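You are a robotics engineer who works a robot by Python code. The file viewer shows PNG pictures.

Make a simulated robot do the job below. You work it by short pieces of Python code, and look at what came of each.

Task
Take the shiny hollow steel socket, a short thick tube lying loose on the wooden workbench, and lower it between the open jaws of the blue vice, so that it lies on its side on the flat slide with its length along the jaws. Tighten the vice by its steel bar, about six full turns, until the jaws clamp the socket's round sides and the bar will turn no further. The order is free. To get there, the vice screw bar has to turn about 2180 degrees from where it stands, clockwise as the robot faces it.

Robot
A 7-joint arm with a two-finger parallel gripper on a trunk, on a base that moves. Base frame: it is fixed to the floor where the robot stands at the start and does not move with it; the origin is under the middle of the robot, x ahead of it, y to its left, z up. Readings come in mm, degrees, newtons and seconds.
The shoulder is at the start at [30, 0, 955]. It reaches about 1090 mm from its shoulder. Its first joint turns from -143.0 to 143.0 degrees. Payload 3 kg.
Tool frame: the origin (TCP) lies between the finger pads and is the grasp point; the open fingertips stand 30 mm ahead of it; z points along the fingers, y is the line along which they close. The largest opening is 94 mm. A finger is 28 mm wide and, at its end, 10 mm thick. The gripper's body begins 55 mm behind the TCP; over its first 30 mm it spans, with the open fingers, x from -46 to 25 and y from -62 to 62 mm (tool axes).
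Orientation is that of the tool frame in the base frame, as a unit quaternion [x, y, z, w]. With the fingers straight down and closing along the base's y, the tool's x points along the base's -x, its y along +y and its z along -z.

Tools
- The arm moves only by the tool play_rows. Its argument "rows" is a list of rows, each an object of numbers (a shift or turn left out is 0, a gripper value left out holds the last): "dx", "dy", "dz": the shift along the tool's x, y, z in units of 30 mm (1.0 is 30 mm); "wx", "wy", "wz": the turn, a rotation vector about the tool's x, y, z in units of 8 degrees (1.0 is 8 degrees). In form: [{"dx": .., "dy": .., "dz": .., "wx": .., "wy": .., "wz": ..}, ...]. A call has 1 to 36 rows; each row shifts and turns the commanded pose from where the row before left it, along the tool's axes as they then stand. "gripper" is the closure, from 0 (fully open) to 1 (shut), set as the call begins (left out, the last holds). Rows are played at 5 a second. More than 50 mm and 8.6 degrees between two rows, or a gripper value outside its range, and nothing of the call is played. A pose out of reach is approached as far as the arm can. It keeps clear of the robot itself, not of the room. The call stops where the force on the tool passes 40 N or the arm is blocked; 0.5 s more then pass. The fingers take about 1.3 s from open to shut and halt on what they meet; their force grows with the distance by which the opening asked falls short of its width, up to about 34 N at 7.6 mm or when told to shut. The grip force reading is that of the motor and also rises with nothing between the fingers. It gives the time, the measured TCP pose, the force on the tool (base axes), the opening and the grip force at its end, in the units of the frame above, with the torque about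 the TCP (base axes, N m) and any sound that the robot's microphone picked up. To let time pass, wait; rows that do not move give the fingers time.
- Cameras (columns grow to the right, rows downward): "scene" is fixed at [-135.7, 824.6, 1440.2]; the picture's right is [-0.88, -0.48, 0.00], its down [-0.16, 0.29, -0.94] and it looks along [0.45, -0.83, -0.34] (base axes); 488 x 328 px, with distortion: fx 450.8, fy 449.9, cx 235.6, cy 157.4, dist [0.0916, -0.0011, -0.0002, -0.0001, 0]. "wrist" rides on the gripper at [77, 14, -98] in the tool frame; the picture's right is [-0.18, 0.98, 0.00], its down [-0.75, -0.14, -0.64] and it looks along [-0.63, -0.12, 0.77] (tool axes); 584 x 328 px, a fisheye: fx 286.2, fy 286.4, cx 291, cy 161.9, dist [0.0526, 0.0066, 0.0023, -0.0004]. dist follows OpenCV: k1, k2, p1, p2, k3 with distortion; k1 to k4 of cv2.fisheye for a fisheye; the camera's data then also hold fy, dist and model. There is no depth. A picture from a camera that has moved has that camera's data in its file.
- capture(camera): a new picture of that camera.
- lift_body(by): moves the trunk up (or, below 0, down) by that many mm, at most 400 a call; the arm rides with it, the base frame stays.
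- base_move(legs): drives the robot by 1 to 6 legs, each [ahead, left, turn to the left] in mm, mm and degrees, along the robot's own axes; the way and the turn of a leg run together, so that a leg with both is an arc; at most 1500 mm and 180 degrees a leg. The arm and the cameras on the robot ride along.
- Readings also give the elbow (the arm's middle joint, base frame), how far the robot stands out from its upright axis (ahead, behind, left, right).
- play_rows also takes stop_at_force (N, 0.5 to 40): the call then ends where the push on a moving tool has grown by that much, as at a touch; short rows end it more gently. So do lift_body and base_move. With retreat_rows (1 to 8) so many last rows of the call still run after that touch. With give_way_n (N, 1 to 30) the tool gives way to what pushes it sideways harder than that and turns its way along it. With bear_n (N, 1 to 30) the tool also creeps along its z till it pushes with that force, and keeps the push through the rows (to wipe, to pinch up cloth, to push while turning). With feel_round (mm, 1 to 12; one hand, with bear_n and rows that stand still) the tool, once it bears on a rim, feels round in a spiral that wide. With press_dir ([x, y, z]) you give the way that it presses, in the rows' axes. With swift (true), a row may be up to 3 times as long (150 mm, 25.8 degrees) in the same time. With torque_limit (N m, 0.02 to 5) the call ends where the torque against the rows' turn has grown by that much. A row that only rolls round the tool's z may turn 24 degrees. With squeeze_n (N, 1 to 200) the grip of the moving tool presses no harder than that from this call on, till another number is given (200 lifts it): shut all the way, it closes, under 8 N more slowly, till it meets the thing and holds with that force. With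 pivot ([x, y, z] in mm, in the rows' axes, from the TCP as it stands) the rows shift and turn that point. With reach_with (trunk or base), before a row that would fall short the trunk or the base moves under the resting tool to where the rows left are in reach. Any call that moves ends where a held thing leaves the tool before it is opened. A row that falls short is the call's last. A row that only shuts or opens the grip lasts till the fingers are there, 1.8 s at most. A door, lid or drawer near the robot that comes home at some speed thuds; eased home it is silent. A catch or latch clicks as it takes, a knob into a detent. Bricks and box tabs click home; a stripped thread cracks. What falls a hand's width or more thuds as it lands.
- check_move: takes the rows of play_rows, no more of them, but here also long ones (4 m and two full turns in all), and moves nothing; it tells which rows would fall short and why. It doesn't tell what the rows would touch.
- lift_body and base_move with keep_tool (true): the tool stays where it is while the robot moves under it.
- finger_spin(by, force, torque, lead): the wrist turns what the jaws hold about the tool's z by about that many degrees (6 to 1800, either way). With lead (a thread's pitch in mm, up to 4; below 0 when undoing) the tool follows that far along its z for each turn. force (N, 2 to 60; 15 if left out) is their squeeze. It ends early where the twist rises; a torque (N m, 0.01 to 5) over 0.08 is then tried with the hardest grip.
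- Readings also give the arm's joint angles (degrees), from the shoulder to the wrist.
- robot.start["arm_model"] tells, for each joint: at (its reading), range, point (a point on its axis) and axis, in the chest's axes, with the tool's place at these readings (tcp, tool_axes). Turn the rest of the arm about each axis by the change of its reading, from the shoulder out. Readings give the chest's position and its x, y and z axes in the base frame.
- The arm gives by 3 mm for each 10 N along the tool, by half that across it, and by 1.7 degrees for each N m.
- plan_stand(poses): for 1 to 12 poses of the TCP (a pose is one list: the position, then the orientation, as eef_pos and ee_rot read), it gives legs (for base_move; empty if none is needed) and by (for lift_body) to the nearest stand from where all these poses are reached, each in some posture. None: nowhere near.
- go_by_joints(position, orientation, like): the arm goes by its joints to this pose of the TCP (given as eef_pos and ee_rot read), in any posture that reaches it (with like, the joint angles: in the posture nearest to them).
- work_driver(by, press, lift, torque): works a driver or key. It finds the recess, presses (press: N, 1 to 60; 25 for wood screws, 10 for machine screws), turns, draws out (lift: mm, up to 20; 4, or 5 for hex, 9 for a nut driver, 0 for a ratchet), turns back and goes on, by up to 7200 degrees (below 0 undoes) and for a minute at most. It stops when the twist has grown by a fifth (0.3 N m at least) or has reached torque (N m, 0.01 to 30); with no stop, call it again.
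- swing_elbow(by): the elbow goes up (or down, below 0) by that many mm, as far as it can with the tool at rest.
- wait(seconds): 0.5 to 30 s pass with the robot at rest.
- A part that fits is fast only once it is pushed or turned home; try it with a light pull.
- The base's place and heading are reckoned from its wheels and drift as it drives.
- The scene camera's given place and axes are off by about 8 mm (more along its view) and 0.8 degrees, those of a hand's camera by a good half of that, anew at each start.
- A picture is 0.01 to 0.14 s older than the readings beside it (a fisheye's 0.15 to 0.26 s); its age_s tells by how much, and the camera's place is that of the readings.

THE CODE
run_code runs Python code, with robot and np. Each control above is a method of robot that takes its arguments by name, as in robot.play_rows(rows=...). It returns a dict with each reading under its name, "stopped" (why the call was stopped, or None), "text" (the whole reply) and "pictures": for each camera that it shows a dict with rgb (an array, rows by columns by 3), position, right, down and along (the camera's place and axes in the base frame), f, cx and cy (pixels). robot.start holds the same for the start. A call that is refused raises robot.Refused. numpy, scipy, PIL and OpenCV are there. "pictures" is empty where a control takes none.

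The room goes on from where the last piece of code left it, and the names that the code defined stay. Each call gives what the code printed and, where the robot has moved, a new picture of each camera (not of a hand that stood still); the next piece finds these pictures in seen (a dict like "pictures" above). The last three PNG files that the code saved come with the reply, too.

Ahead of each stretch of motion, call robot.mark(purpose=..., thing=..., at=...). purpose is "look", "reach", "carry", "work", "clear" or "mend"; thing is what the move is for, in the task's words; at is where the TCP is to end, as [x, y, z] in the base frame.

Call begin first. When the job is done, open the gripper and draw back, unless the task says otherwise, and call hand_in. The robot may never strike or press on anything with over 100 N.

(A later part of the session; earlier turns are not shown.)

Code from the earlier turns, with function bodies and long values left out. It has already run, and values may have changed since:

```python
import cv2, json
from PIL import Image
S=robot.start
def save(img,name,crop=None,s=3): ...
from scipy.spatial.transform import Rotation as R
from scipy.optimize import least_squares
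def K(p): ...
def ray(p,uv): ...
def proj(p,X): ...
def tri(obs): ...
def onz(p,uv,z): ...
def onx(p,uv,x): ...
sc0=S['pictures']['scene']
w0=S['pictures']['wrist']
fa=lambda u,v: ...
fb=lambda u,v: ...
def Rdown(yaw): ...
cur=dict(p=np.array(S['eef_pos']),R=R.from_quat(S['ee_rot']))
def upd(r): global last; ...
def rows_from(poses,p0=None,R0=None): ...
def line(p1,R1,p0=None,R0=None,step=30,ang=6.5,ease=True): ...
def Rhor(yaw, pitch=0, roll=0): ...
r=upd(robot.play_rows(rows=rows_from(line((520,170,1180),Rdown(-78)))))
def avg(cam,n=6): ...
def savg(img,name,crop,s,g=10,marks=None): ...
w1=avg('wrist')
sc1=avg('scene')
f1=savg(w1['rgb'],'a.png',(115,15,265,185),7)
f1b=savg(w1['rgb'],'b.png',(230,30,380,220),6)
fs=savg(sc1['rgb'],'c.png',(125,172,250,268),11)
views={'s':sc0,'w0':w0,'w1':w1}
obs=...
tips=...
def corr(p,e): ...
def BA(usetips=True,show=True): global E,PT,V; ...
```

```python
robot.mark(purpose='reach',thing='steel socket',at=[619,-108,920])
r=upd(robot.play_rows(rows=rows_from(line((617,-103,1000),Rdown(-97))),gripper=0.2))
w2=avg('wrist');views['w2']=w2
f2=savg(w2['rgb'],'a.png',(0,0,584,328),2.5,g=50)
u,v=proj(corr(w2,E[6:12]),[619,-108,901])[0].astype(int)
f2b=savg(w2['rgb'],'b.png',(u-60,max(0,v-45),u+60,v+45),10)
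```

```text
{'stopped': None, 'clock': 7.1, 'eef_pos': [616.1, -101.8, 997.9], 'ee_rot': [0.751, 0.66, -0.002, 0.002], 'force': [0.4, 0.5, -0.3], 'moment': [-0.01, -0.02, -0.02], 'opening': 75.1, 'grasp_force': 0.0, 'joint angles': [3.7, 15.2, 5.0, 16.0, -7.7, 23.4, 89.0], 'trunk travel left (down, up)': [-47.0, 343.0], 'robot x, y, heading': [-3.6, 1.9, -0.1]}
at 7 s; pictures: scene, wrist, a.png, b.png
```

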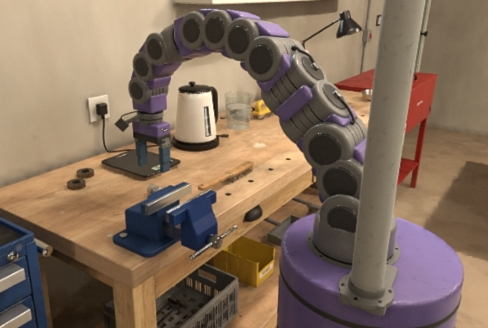

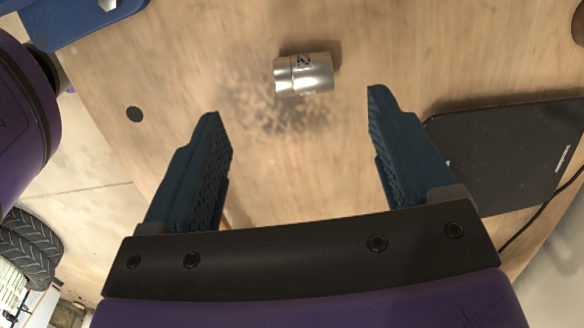

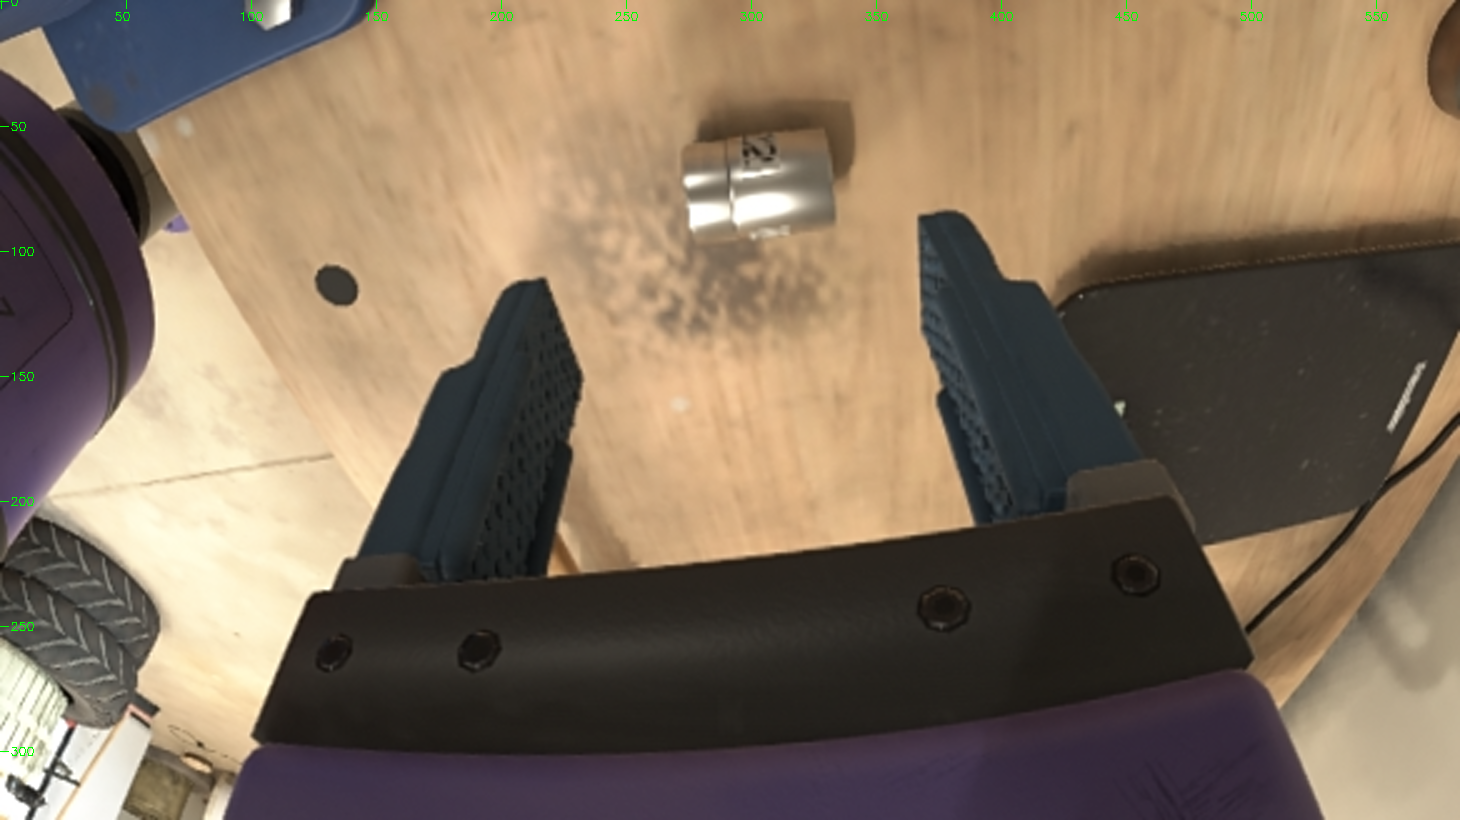

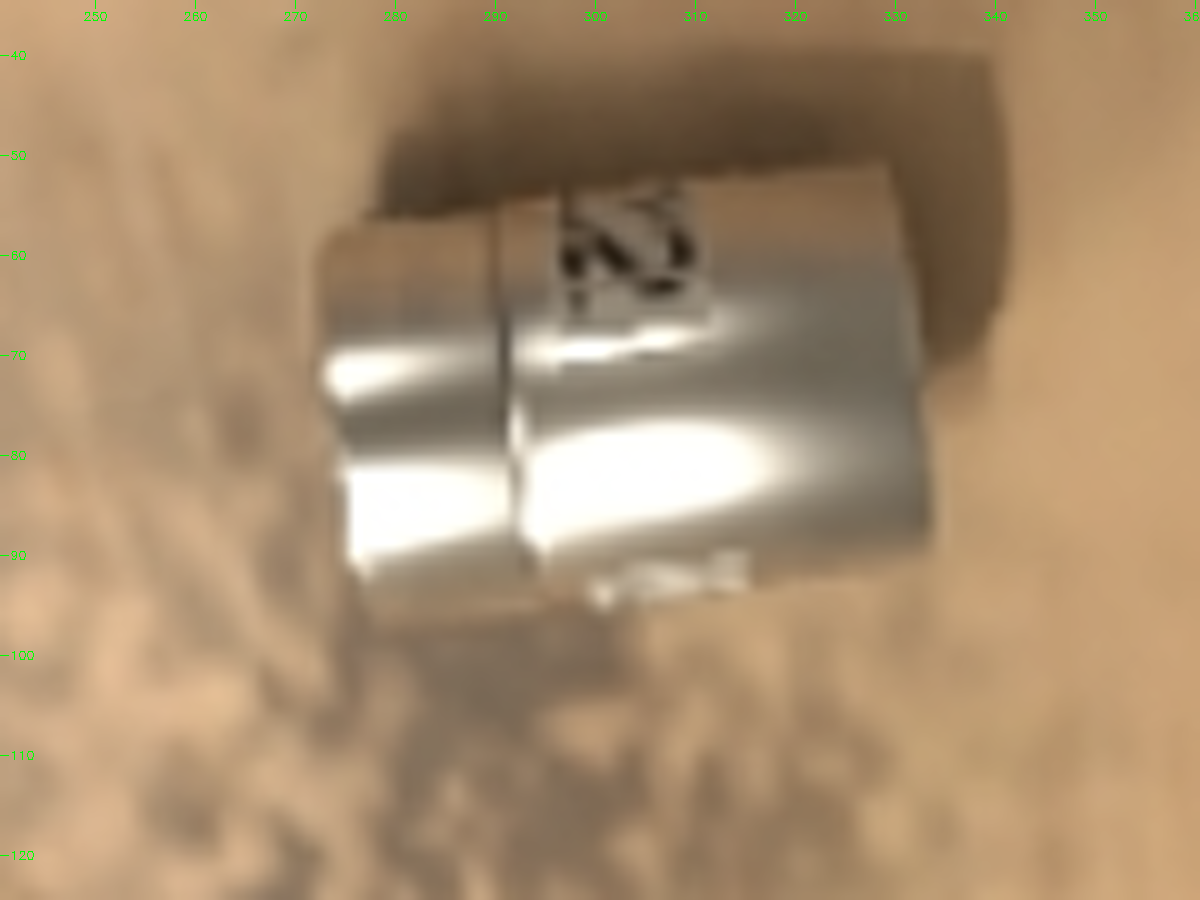

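```python
obs['dog0']={'w1':f1b(141,834),'w2':f2(336,285)}
obs['spot2']['w2']=f2(680,405)
obs['sock']['w2']=f2b(625,390)
BA(True)
for z in (897,901,905):
    c=[onz(V['w2'],f2b(*uv),z) for uv in [(315,226),(888,162),(935,556),(370,628)]]
    a=(c[1]+c[2]-c[0]-c[3])/2
    print(np.mean(c,0),np.linalg.norm(a),np.degrees(np.arctan2(a[1],a[0])),np.linalg.norm(c[0]-c[3]),np.linalg.norm(c[1]-c[2]))
```

```text
cost 13.911436360339971 [ 3.58 -0.09 18.31 -0.99  0.07 -0.45 -2.58 -2.58 -0.14 -0.06  0.03 -0.26]
bolt [523.6 132.8 904.5] [0.2, 0.3, 0.1]
fixP [ 435.3  146.8 1007. ] [0.2, 0.2, 0.3]
fixM [ 419.9    7.5 1005.6] [0.6, 0.3]
fixbackP [ 458.9  143.4 1005.5] [0.2, 0.2, 0.1]
fixbackM [ 443.8    4.7 1004.7] [0.1, 0.1, 0.1]
movP [ 385.5  152.3 1007.3] [0.2, 0.1]
movM [ 369.2   11.6 1004. ] [1.1, 0.5]
movfrontP [ 362.8  153.5 1006.5] [0.0, 0.0]
brush [ 496.4 -154.4  923. ] [0.1, 0.1, 0.1]
dog1 [ 445.4 -211.1  883.6] [0.1, 0.1, 0.2]
dog2 [ 432.2 -327.9  883.7] [0.1, 0.0]
spot [576.2 123.5 884.4] [0.1, 0.0, 0.1]
spot2 [ 564.2 -192.9  878.5] [0.2, 0.6, 0.2]
spot3 [766.   93.3 883.9] [0.2, 0.7, 0.4]
sock [ 621.3 -105.8  896.5] [0.3, 0.6, 0.1]
ballP [314.6 165.5 929.2] [0.2, 0.1]
dog0 [458.4 -98.1 877.9] [0.5, 0.2]
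[ 621.3  -106.25  897.  ] 42.184831397079236 -9.551637458381858 32.81234523773025 31.752952618614856
[ 621.65  -104.575  901.   ] 41.37103455317496 -9.530626303837982 32.009061217099145 31.04593371119639
[ 621.975 -102.925  905.   ] 40.51623131536303 -9.590188413814552 31.401433088316193 30.450779957170226
at 7 s; pictures: none, as the robot has not moved
```

```python
robot.mark(purpose='reach',thing='steel socket',at=[621.3,-106,918])
r=upd(robot.play_rows(rows=rows_from(line((621.3,-106,918),Rdown(-99.5),step=14)),gripper=0.3))
w3=avg('wrist');views['w3']=w3
c3=corr(w3,E[6:12])
f3=savg(w3['rgb'],'a.png',(190,60,410,210),6,marks=proj(c3,[[621.3,-106,897]]))
```

```text
{'stopped': None, 'clock': 8.7, 'eef_pos': [621.3, -107.1, 919.2], 'ee_rot': [0.763, 0.646, 0.003, -0.002], 'force': [-0.6, -0.8, 0.5], 'moment': [0.04, 0.01, 0.0], 'opening': 65.9, 'grasp_force': 0.0, 'joint angles': [4.2, 17.4, 5.4, 16.8, -7.2, 20.0, 90.4], 'trunk travel left (down, up)': [-47.0, 343.0], 'robot x, y, heading': [-3.6, 1.9, -0.1]}
at 9 s; pictures: scene, wrist, a.png
```

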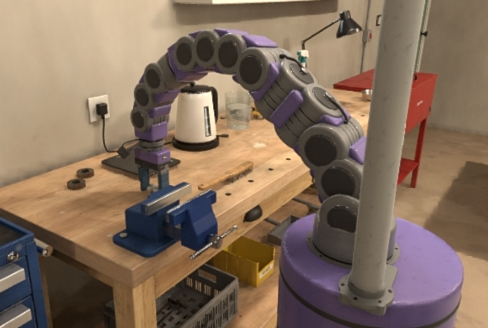

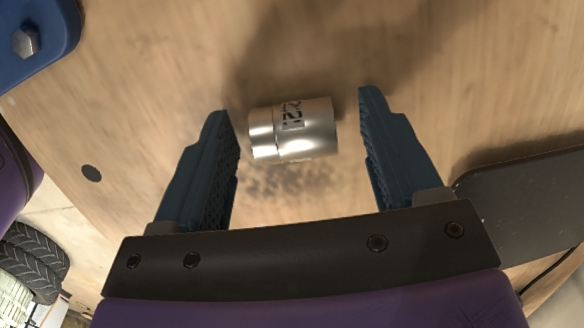

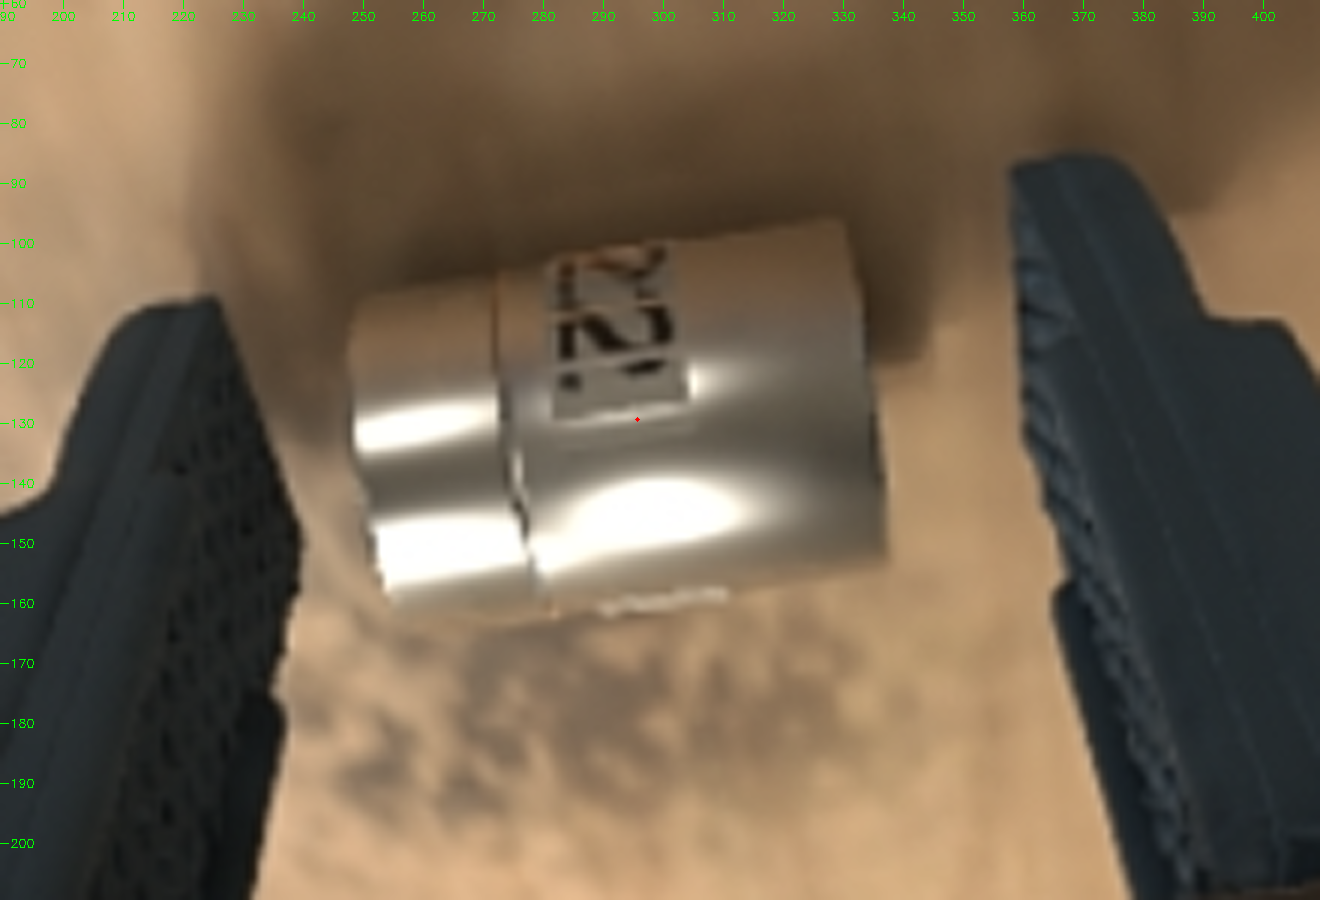

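```python
r3=r
obs['sock']['w3']=f3(617,428)
obs['dog0']['w3']=(91,173)
BA(True)
print(tri([(V['w2'],obs['sock']['w2']),(V['w3'],obs['sock']['w3'])]))
for z in (893,897,901):
    c=[onz(V['w3'],f3(*uv),z) for uv in [(348,293),(843,215),(889,565),(392,636)]]
    a=(c[1]+c[2]-c[0]-c[3])/2
    print(np.mean(c,0),np.linalg.norm(a),np.degrees(np.arctan2(a[1],a[0])))
o,d1=ray(V['w3'],f3(595,255));o,d2=ray(V['w3'],f3(640,606));print('dia',np.arccos(d1@d2)*np.linalg.norm(PT['sock']-o))
```

```text
cost 17.38111818161083 [ 2.68  0.85 19.49 -0.9   0.12 -0.47 -2.33 -2.77 -0.4  -0.14 -0.06 -0.27]
bolt [523.2 132.7 905.7] [0.2, 0.3, 0.1]
fixP [ 435.1  146.9 1007.8] [0.2, 0.2, 0.2]
fixM [ 419.5    8.  1006.7] [0.6, 0.3]
fixbackP [ 458.6  143.4 1006.3] [0.1, 0.2, 0.1]
fixbackM [ 443.5    4.9 1005.8] [0.1, 0.1, 0.1]
movP [ 385.4  152.4 1008.1] [0.2, 0.1]
movM [ 369.    12.  1005.2] [1.1, 0.5]
movfrontP [ 362.7  153.6 1007.3] [0.0, 0.0]
brush [ 495.8 -153.7  924.7] [0.1, 0.1, 0.1]
dog1 [ 444.8 -210.3  885.6] [0.1, 0.1, 0.2]
dog2 [ 431.6 -326.8  885.8] [0.1, 0.0]
spot [575.7 123.4 885.7] [0.1, 0.1, 0.1]
spot2 [ 563.7 -192.9  879.6] [0.3, 0.7, 0.2]
spot3 [764.7  93.2 885.4] [0.1, 0.6, 0.3]
sock [ 620.4 -105.2  898.7] [0.3, 0.5, 0.7, 0.4]
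ballP [314.5 165.6 930.2] [0.2, 0.2]
dog0 [457.  -99.3 876.8] [0.8, 0.7, 0.4]
(array([ 620.7, -104.9,  899.4]), [0.3, 0.3])
[ 618.475 -109.75   893.   ] 44.04250787591465 -9.40885471746812
[ 619.375 -107.2    897.   ] 42.62865820079253 -9.451274043967972
[ 620.275 -104.7    901.   ] 41.19845264084566 -9.359436840633856
dia 29.065708859117183
at 9 s; pictures: none, as the robot has not moved
```

```python
r=upd(robot.play_rows(rows=[{}],gripper=1))
w4=avg('wrist')
f4=savg(w4['rgb'],'a.png',(190,60,410,210),6)
# vice frame
jy=PT['fixP']-PT['fixM']+PT['fixbackP']-PT['fixbackM']+PT['movP']-PT['movM'];jy[2]=0;jy/=np.linalg.norm(jy)
jx=np.array([jy[1],-jy[0],0]);vyaw=np.degrees(np.arctan2(jx[1],jx[0]))
O=(PT['fixP']+PT['fixM'])/2;print(vyaw,O)
def vf(P):P=np.array(P)-O;return np.array([P@jx,P@jy,P[2]+O[2]]).round(1)
for n in PT:print(n,vf(PT[n]))
for z in (950,960,970,980):
    print(z,vf(onz(V['w1'],f1(560,475),z)),vf(onz(V['w1'],f1(560,672),z)),vf(onz(V['w0'],fb(578,70),z)),vf(onz(V['w0'],fb(695,65),z)),vf(onz(V['s'],fs(580,615),z)))
```

```text
{'stopped': None, 'clock': 9.8, 'eef_pos': [621.7, -107.5, 920.3], 'ee_rot': [0.763, 0.646, 0.0, -0.004], 'force': [-0.3, 0.5, 0.2], 'moment': [-0.02, -0.01, 0.01], 'opening': 41.3, 'grasp_force': 34.0, 'joint angles': [4.2, 17.5, 5.4, 16.7, -7.2, 20.2, 90.3], 'trunk travel left (down, up)': [-47.0, 343.0], 'robot x, y, heading': [-3.6, 1.9, -0.1]}
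-6.439891181186065 [ 427.29681556   77.409397   1007.2458785 ]
bolt [ 89.1  65.7 905.7]
fixP [  -0.    69.9 1007.8]
fixM [   0.   -69.9 1006.7]
fixbackP [  23.8   69.1 1006.3]
fixbackM [  24.2  -70.2 1005.8]
movP [ -50.    69.8 1008.1]
movM [ -50.6  -71.5 1005.2]
movfrontP [ -72.7   68.5 1007.3]
brush [  94.  -222.   924.7]
dog1 [  49.7 -283.9  885.6]
dog2 [  49.6 -401.1  885.8]
spot [142.3  62.4 885.7]
spot2 [ 165.9 -253.3  879.6]
spot3 [333.5  53.6 885.4]
sock [ 212.4 -159.8  898.7]
ballP [-122.    74.9  930.2]
dog0 [  49.4 -172.2  876.8]
950 [-30.6  23.1 950. ] [-32.1 -18.3 950. ] [-22.4 -16.3 950. ] [-15.2  23.  950. ] [-43.1  28.9 950. ]
960 [-27.5  28.  960. ] [-29.1 -12.3 960. ] [-23.2  -9.8 960. ] [-16.2  28.6 960. ] [-55.4  42.1 960. ]
970 [-24.4  32.8 970. ] [-26.   -6.2 970. ] [-24.2  -3.2 970. ] [-17.3  34.2 970. ] [-67.6  55.3 970. ]
980 [-21.3  37.5 980. ] [-2.28e+01 -1.00e-01  9.80e+02] [-25.    3.3 980. ] [-18.4  39.7 980. ] [-79.9  68.4 980. ]
at 10 s; pictures: scene, wrist, a.png
```

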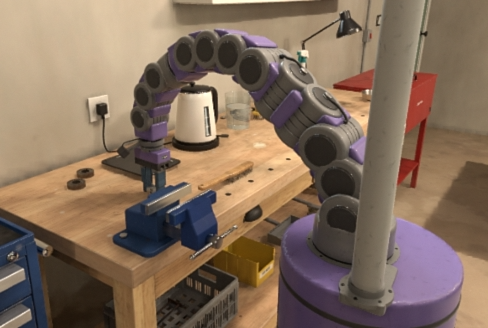

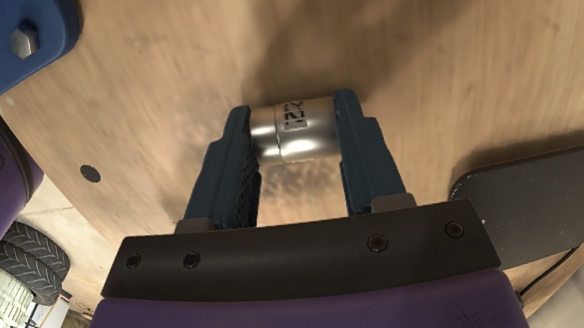

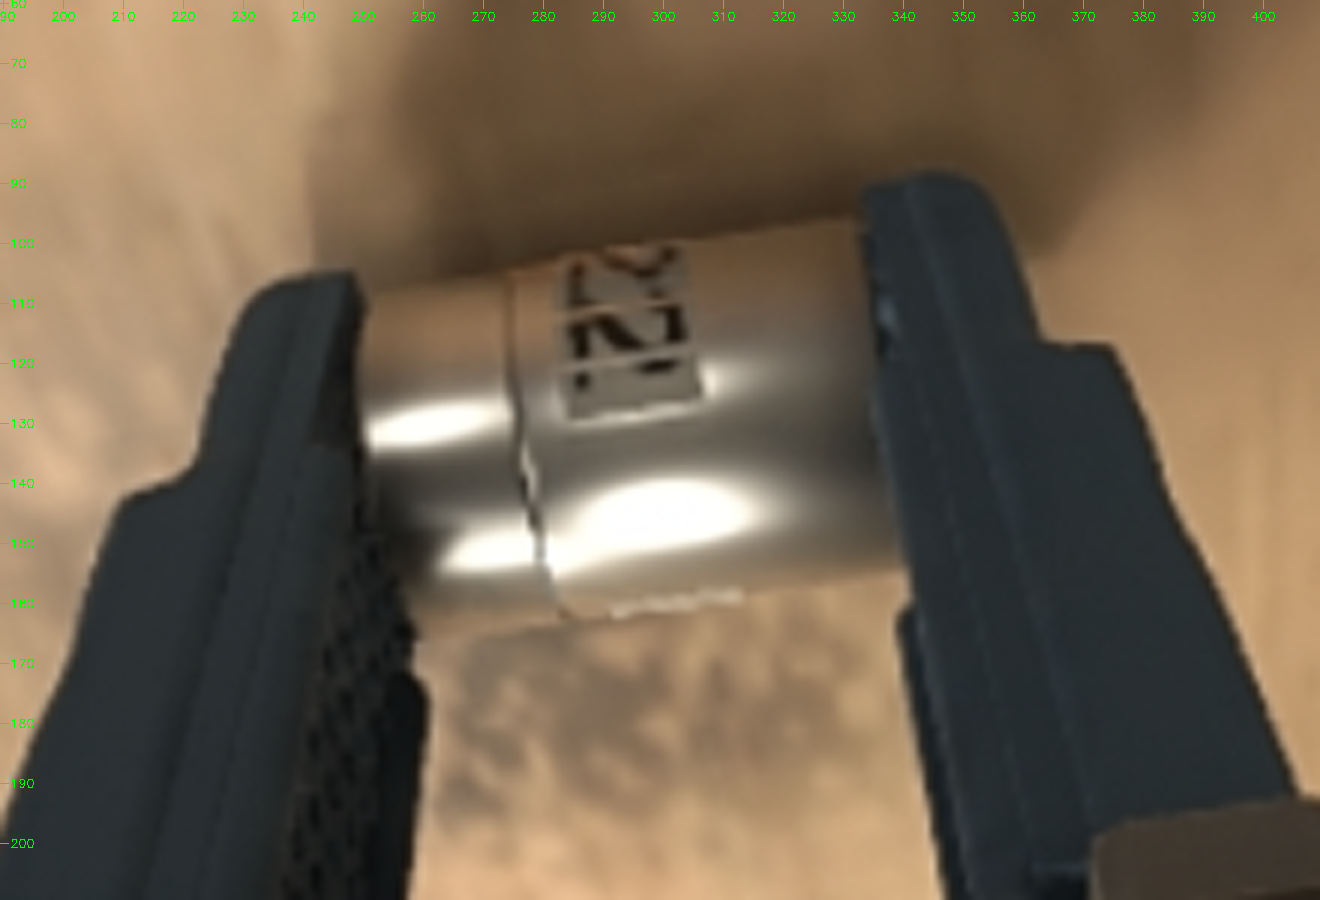

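```python
def fv(x,y,z):P=O+jx*x+jy*y;return np.array([P[0],P[1],z])
def bez(ctrl,R1,n,r0=0.,r1=1.,R0=None):
    from math import comb
    R0=cur['R'] if R0 is None else R0
    C=np.array(ctrl,float);k=len(C)-1;tt=np.linspace(0,1,400)
    B=sum(comb(k,i)*((1-tt)**(k-i)*tt**i)[:,None]*C[i] for i in range(k+1))
    L=np.r_[0,np.cumsum(np.linalg.norm(np.diff(B,axis=0),axis=1))];L/=L[-1]
    t=np.arange(1,n+1)/n;t=t-0.5*np.sin(2*np.pi*t)/(2*np.pi);w=(R0.inv()*R1).as_rotvec();out=[]
    for i,s in enumerate(t):
        a=np.clip(((i+1)/n-r0)/(r1-r0),0,1);a=a-0.25*np.sin(2*np.pi*a)/(2*np.pi)
        out.append((np.array([np.interp(s,L,B[:,j]) for j in range(3)]),R0*R.from_rotvec(w*a)))
    return out
T=fv(-23,0,1062)
path=bez([cur['p'],cur['p']+[0,0,150],(490,10,1115),T],Rdown(vyaw),19,0.12,0.97)
rows=rows_from(path)
print([vf(p).tolist() for p,_ in path]);ck=robot.check_move(rows=rows)['text'];print(ck)
if ck.startswith('every'):
    robot.mark(purpose='carry',thing='steel socket',at=fv(-23,0,980).tolist())
    r=upd(robot.play_rows(rows=rows))
    w5=avg('wrist');views['w5']=w5;c5=corr(w5,E[6:12])
    f5=savg(w5['rgb'],'a.png',(100,0,500,220),3.6,g=20,marks=proj(c5,[PT[n] for n in ('fixP','fixM','movP','movM','fixbackP','fixbackM')]+[fv(x,y,945) for x in (0,-25,-50) for y in (-21,21)]))
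```

```text
[[213.7, -161.8, 930.5], [212.9, -161.2, 941.7], [211.2, -160.0, 954.9], [207.9, -157.7, 970.4], [202.2, -153.6, 988.3], [193.1, -147.3, 1007.8], [179.9, -138.0, 1027.6], [162.6, -125.9, 1045.8], [141.9, -111.5, 1061.0], [119.0, -95.6, 1072.2], [95.5, -79.4, 1079.4], [72.6, -63.8, 1082.9], [51.5, -49.5, 1083.2], [32.9, -36.9, 1081.4], [17.2, -26.4, 1078.2], [4.2, -17.8, 1074.3], [-6.4, -10.8, 1070.2], [-15.2, -5.1, 1066.2], [-23.0, -0.0, 1062.0]]
every row is in reach
{'stopped': None, 'clock': 14.7, 'eef_pos': [401.1, 77.7, 1060.7], 'ee_rot': [0.054, 0.999, -0.002, 0.003], 'force': [-0.1, -0.1, -0.5], 'moment': [0.01, -0.02, -0.02], 'opening': 41.3, 'grasp_force': 33.9, 'joint angles': [-16.7, 2.5, 8.1, 29.3, -20.0, 18.8, 32.1], 'trunk travel left (down, up)': [-47.0, 343.0], 'robot x, y, heading': [-3.6, 1.9, -0.1]}
at 15 s; pictures: scene, wrist, a.png
```

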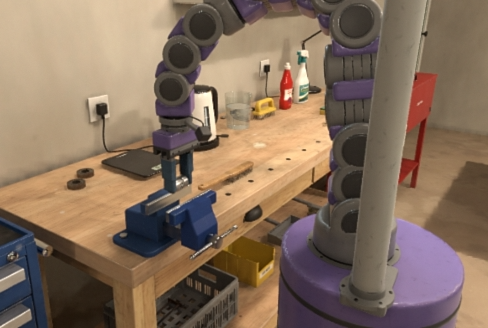

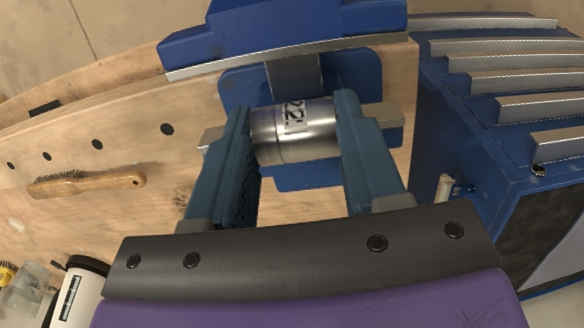

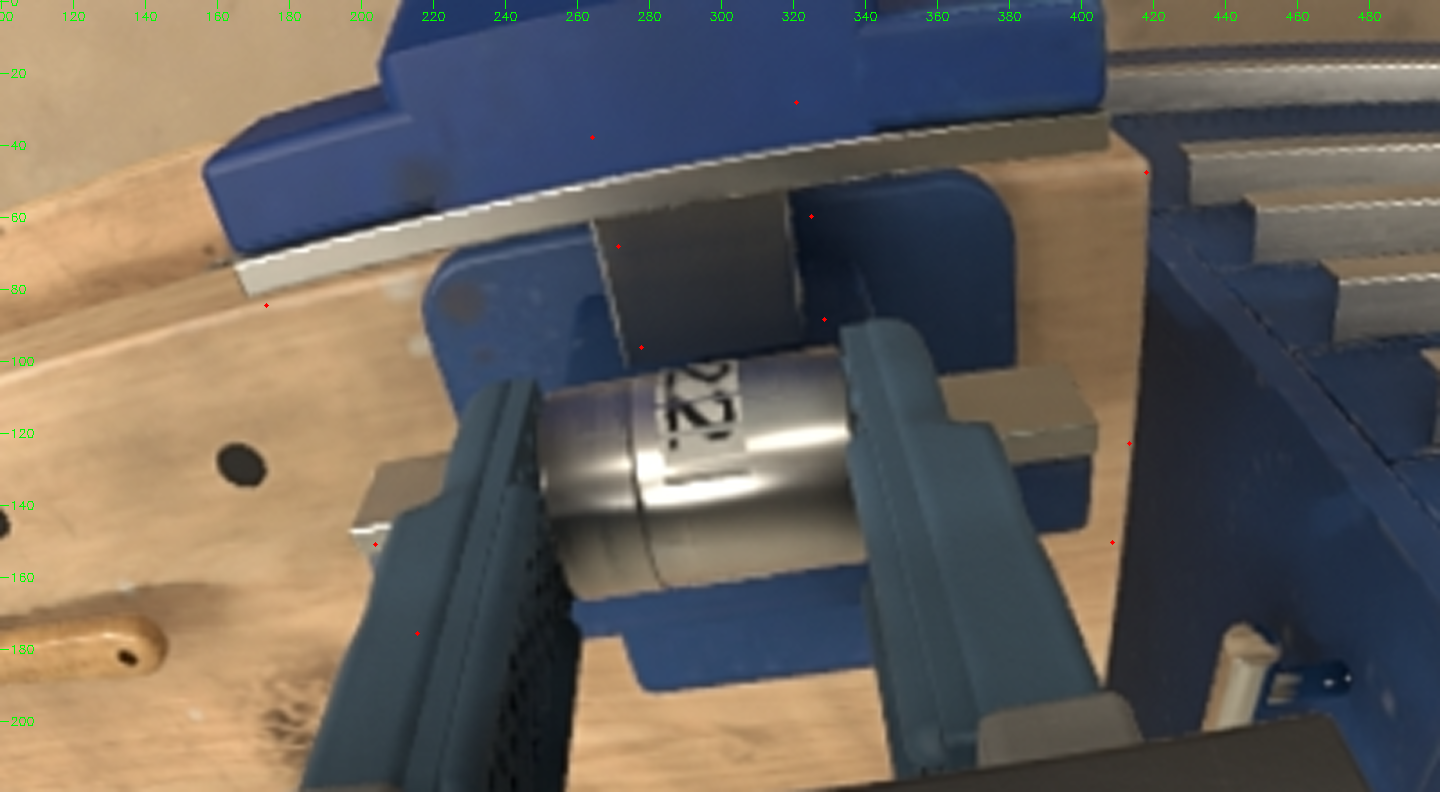

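```python
r5=r
for n,uv in {'fixP':(1097,422),'fixM':(352,531),'movP':(1109,148),'movM':(249,296),'fixbackP':(1088,528),'dog0':(241,465),'brush':(127,657),'spot2':(195,714)}.items():obs[n]['w5']=f5(*uv)
obs['dog1']['w5']=(97,144.5);obs['dog2']['w5']=(47,156)
BA(True)
def frame():
    global jx,jy,O,vyaw
    jy=PT['fixP']-PT['fixM']+PT['fixbackP']-PT['fixbackM']+PT['movP']-PT['movM'];jy[2]=0;jy/=np.linalg.norm(jy)
    jx=np.array([jy[1],-jy[0],0]);vyaw=np.degrees(np.arctan2(jx[1],jx[0]))
    O=(PT['fixP']+PT['fixM'])/2;print(vyaw,O)
frame()
print(E[12:12+6*5].reshape(-1,6).round(2))
print('tcp',vf(cur['p']))
c5=corr(w5,E[6:12])
for n in ('fixP','fixM','movP','movM'):print(n,vf(PT[n]),vf(onz(c5,obs[n]['w5'],O[2])))
for z in (940,945,950):print([vf(onz(V['w5'],f5(*uv),z)) for uv in [(593,222),(627,362),(786,195),(803,335)]])
for t,uv in tips:print(proj(corr(w0,E[6:12]),S['eef_pos']+R.from_quat(S['ee_rot']).apply(t)),uv)
```

```text
cost 22.75619583114618 [ 5.56  1.94  6.61 -0.97  0.2  -0.6  -0.88 -2.53  0.16 -0.05 -0.15 -0.23]
bolt [524.4 130.1 897.8] [0.2, 0.3, 0.1]
fixP [ 434.5  144.4 1001.4] [0.3, 0.7, 0.4, 0.2]
fixM [ 419.1    3.6 1001.3] [0.5, 0.3, 0.1]
fixbackP [ 458.8  141.4 1001.1] [0.4, 0.2, 0.1, 0.1]
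fixbackM [4.4310e+02 5.0000e-01 1.0003e+03] [0.1, 0.3, 0.2]
movP [ 383.6  150.4 1002.1] [0.4, 0.2, 0.1]
movM [ 368.2    9.5 1001.3] [1.6, 0.4, 0.1]
movfrontP [ 360.9  151.8 1002. ] [0.0, 0.0]
brush [ 495.9 -162.1  916.6] [0.3, 0.2, 0.0, 0.2]
dog1 [ 444.  -218.1  878.4] [0.2, 0.1, 0.2, 0.1]
dog2 [ 430.4 -336.8  877.8] [0.0, 0.2, 0.2]
spot [577.8 120.4 877.1] [0.1, 0.1, 0.1]
spot2 [ 563.4 -196.7  875.8] [0.3, 0.3, 0.2, 0.1]
spot3 [771.2  88.8 875.6] [0.2, 0.7, 0.4]
sock [ 621.  -107.3  896.3] [0.7, 0.7, 0.8, 0.4]
ballP [311.8 164.1 923.6] [0.2, 0.1]
dog0 [ 457.6 -100.3  876.2] [0.4, 0.7, 0.4, 0.5]
-6.290666133793753 [ 426.78767587   74.01261915 1001.3766832 ]
[[-0.11 -0.05 -0.25  0.   -0.01  0.  ]
 [ 0.13 -0.56  0.17  0.19 -0.    0.02]
 [-0.29  1.01  0.35 -0.2  -0.   -0.04]
 [ 0.41 -0.01 -0.29 -0.01 -0.   -0.02]
 [ 0.4   0.03  0.05 -0.    0.06  0.03]]
tcp [-2.5900e+01  9.0000e-01  1.0607e+03]
fixP [  -0.    70.8 1001.4] [-3.0000e-01  7.0200e+01  1.0014e+03]
fixM [   0.   -70.8 1001.3] [-1.0000e-01 -7.1400e+01  1.0014e+03]
movP [ -51.3   71.2 1002.1] [ -51.3   70.8 1001.4]
movM [ -51.2  -70.5 1001.3] [ -51.3  -71.2 1001.4]
[array([-29.3, -20.5, 940. ]), array([  6.2, -20.7, 940. ]), array([-28. ,  21.6, 940. ]), array([  6.3,  21. , 940. ])]
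[array([-31. , -19.6, 945. ]), array([  3.7, -19.7, 945. ]), array([-29.7,  21.6, 945. ]), array([  3.7,  20.9, 945. ])]
[array([-32.7, -18.8, 950. ]), array([  1.1, -18.9, 950. ]), array([-31.5,  21.5, 950. ]), array([  1.2,  20.7, 950. ])]
[[197.83850191 112.56780514]] (201.14285714285714, 114.14285714285714)
[[215.48266061 154.29199605]] (217.57142857142856, 152.85714285714286)
[[383.17321515  82.39364572]] (386.09999999999997, 83.7)
[[383.19045851 129.87989099]] (386.09999999999997, 130.1)
at 15 s; pictures: none, as the robot has not moved
```

```python
np.set_printoptions(suppress=True)
robot.mark(purpose='carry',thing='steel socket',at=fv(-24,0,976).tolist())
r=upd(robot.play_rows(rows=rows_from(line(fv(-24.5,0,992),Rdown(vyaw),step=12))))
print(vf(cur['p']))
if not r['stopped'] and abs(vf(cur['p'])[0]+25)<6:
    r=upd(robot.play_rows(rows=rows_from(line(fv(-24,0,966),Rdown(vyaw),step=2.2,ease=False)),stop_at_force=3))
    print(vf(cur['p']));print(r['text'])
w6=avg('wrist');f6=savg(w6['rgb'],'a.png',(100,20,500,240),3.6,g=20)
```

```text
{'stopped': None, 'clock': 16.4, 'eef_pos': [402.2, 77.8, 992.7], 'ee_rot': [0.054, 0.999, 0.001, 0.0], 'force': [0.1, -0.3, -1.6], 'moment': [0.0, -0.03, -0.02], 'opening': 41.3, 'grasp_force': 33.8, 'joint angles': [-14.7, 4.7, 7.8, 31.2, -22.5, 14.1, 33.9], 'trunk travel left (down, up)': [-47.0, 343.0], 'robot x, y, heading': [-3.6, 1.9, -0.1]}
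[-24.9   1.1 992.7]
{'stopped': "stopped in row 6: the force on the tool changed by as much as was asked; the commanded pose now lies on the row's line, as far along as the tool got", 'clock': 18.1, 'eef_pos': [404.1, 80.6, 982.7], 'ee_rot': [0.054, 0.999, 0.0, -0.001], 'force': [0.2, 0.0, -0.7], 'moment': [0.03, 0.0, 0.0], 'opening': 41.3, 'grasp_force': 33.9, 'joint angles': [-14.6, 5.2, 7.5, 31.4, -22.3, 13.5, 34.0], 'trunk travel left (down, up)': [-47.0, 343.0], 'robot x, y, heading': [-3.6, 1.9, -0.1]}
[-23.3   4.1 982.7]
clock: 18.1
eef_pos: [404.1, 80.6, 982.7]
ee_rot: [0.054, 0.999, 0.0, -0.001]
force: [0.2, 0.0, -0.7]
moment: [0.03, 0.0, 0.0]
opening: 41.3
grasp_force: 33.9
joint angles: [-14.6, 5.2, 7.5, 31.4, -22.3, 13.5, 34.0]
elbow: [287.3, 18.3, 1405.5]
joints allow a turn about the tool's z of: [190.0, -230.0]
trunk travel left (down, up): [-47.0, 343.0]
robot x, y, heading: [-3.6, 1.9, -0.1]
stands out: [469.0, 265.0, 235.0, 235.0]
chest position: [2.0, 0.6, 1039.4]
chest axes: [[1.0, 0.0, -0.0018], [0.0, 1.0, -0.0009], [0.0018, 0.0009, 1.0]]
stopped in row 6: the force on the tool changed by as much as was asked; the commanded pose now lies on the row's line, as far along as the tool got
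at 18 s; pictures: scene, wrist, a.png
```

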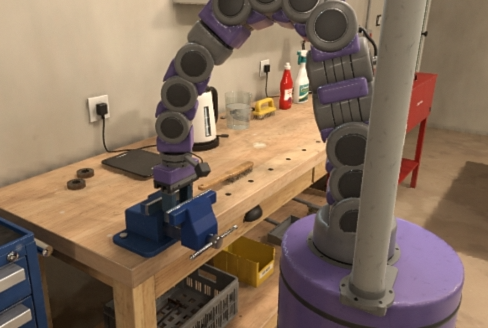

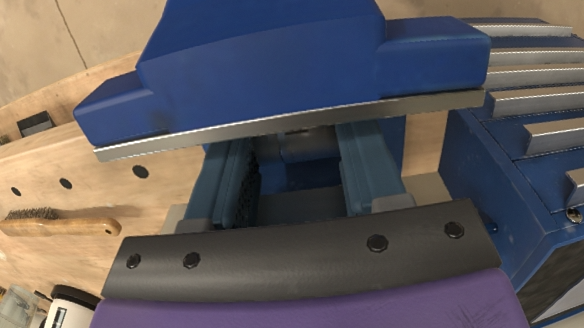

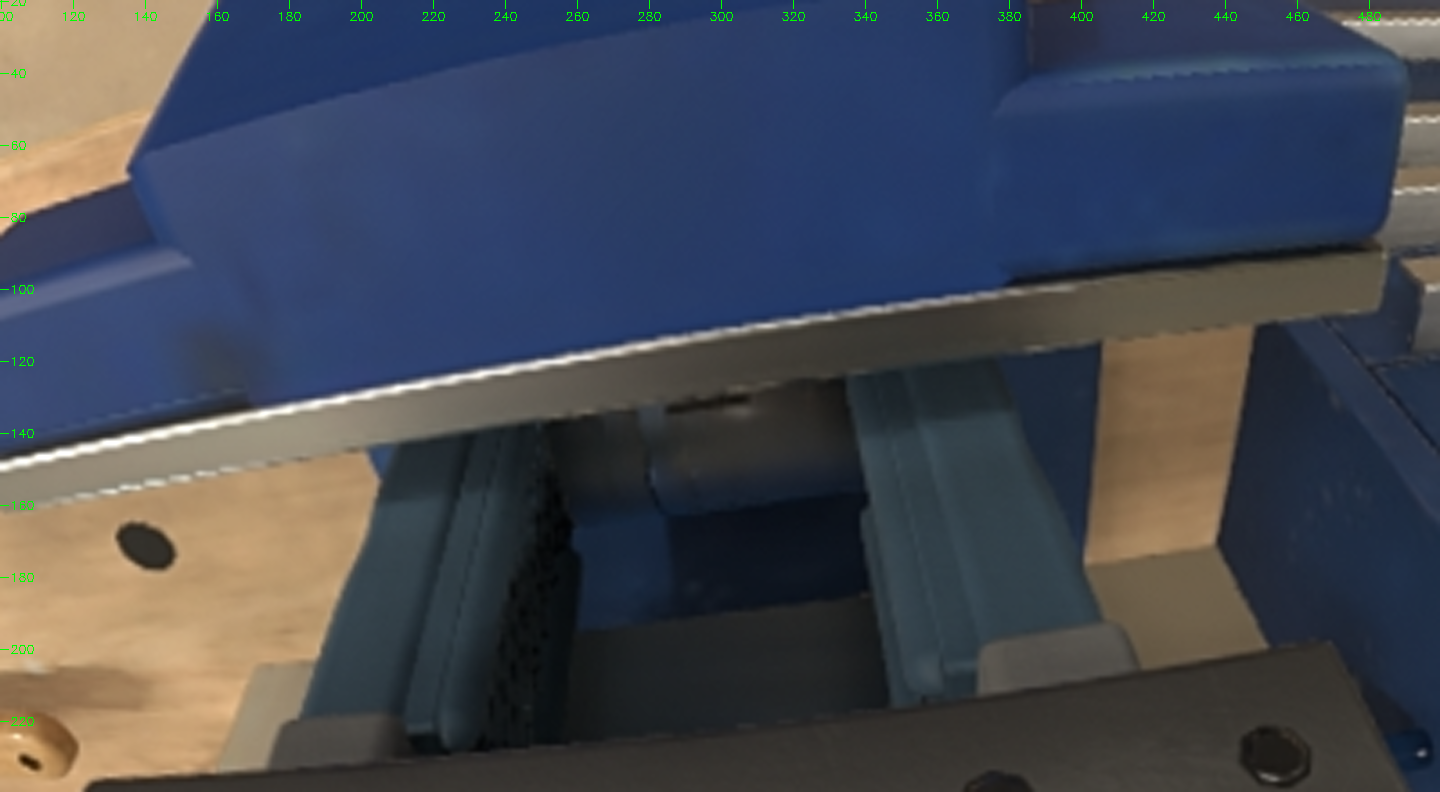

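```python
r=upd(robot.play_rows(rows=[{'dz':1.5/30}]*7,stop_at_force=6))
print(vf(cur['p']))
w6b=avg('wrist');f6=savg(w6b['rgb'],'a.png',(60,20,520,240),3.2,g=20)
```

```text
{'stopped': "stopped in row 3: the force on the tool changed by as much as was asked; the commanded pose now lies on the row's line, as far along as the tool got", 'clock': 19.2, 'eef_pos': [403.9, 80.4, 982.6], 'ee_rot': [0.054, 0.999, 0.0, -0.001], 'force': [1.1, -0.3, -0.7], 'moment': [-0.05, 0.01, 0.05], 'opening': 41.3, 'grasp_force': 34.6, 'joint angles': [-14.6, 5.2, 7.4, 31.4, -22.3, 13.5, 34.0], 'trunk travel left (down, up)': [-47.0, 343.0], 'robot x, y, heading': [-3.6, 1.9, -0.1]}
[-23.4   3.8 982.6]
at 19 s; pictures: scene, wrist, a.png
```

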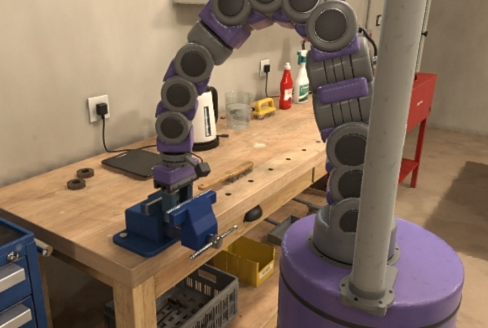

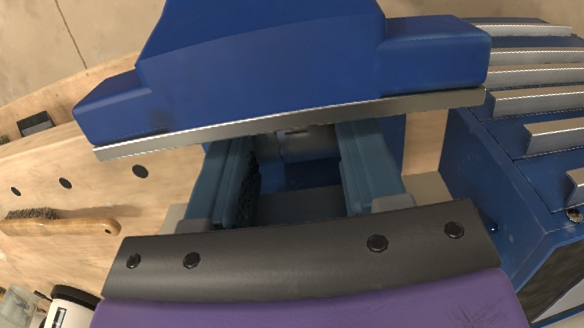

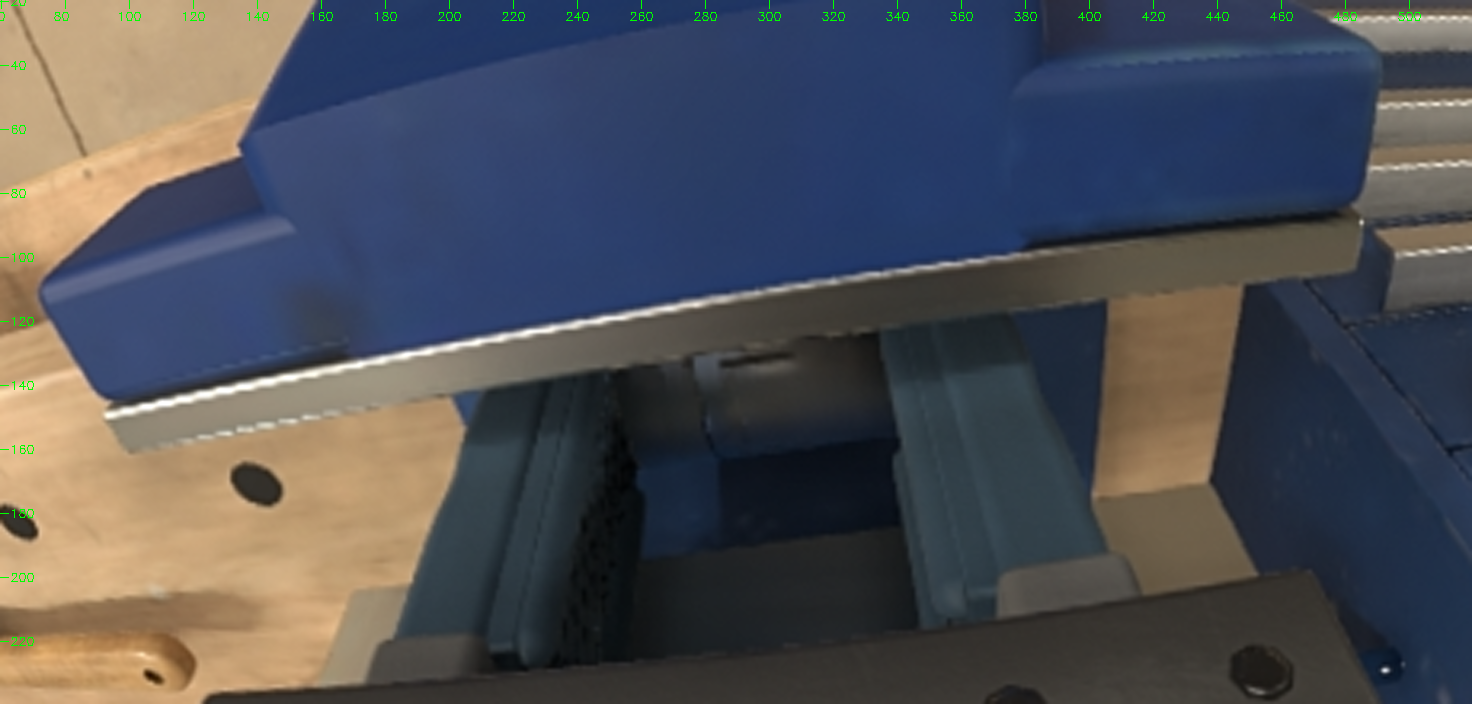

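```python
r6=r;views['w6']=w6b
for n,uv in {'movP':(1359,271),'movM':(129,453),'dog0':(256,483),'brush':(153,676),'dog1':(17,522)}.items():obs[n]['w6']=f6(*uv)
T=fv(-26,3,1060)
robot.mark(purpose='clear',thing='steel socket',at=T.tolist())
r=upd(robot.play_rows(rows=[{}],gripper=0.36))
r=upd(robot.play_rows(rows=rows_from(line(T,Rdown(vyaw),step=14))))
r7=r
w7=avg('wrist');views['w7']=w7;f7=savg(w7['rgb'],'a.png',(100,0,500,220),3.6,g=20)
sc7=avg('scene');fs7=savg(sc7['rgb'],'b.png',(125,120,250,268),8)
```

```text
{'stopped': None, 'clock': 19.8, 'eef_pos': [403.9, 78.7, 982.3], 'ee_rot': [0.054, 0.999, -0.001, 0.0], 'force': [0.5, -0.4, 0.5], 'moment': [0.0, -0.01, 0.02], 'opening': 60.6, 'grasp_force': 0.0, 'joint angles': [-14.4, 5.2, 7.4, 31.4, -22.3, 13.5, 33.9], 'trunk travel left (down, up)': [-47.0, 343.0], 'robot x, y, heading': [-3.6, 1.9, -0.1]}
{'stopped': None, 'clock': 21.4, 'eef_pos': [401.8, 79.3, 1060.3], 'ee_rot': [0.059, 0.998, 0.0, -0.001], 'force': [0.1, -0.5, 0.1], 'moment': [0.01, 0.03, 0.04], 'opening': 60.6, 'grasp_force': 0.1, 'joint angles': [-16.9, 2.6, 8.6, 29.2, -20.6, 18.8, 32.9], 'trunk travel left (down, up)': [-47.0, 343.0], 'robot x, y, heading': [-3.6, 1.9, -0.1]}
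at 21 s; pictures: scene, wrist, a.png, b.png
```

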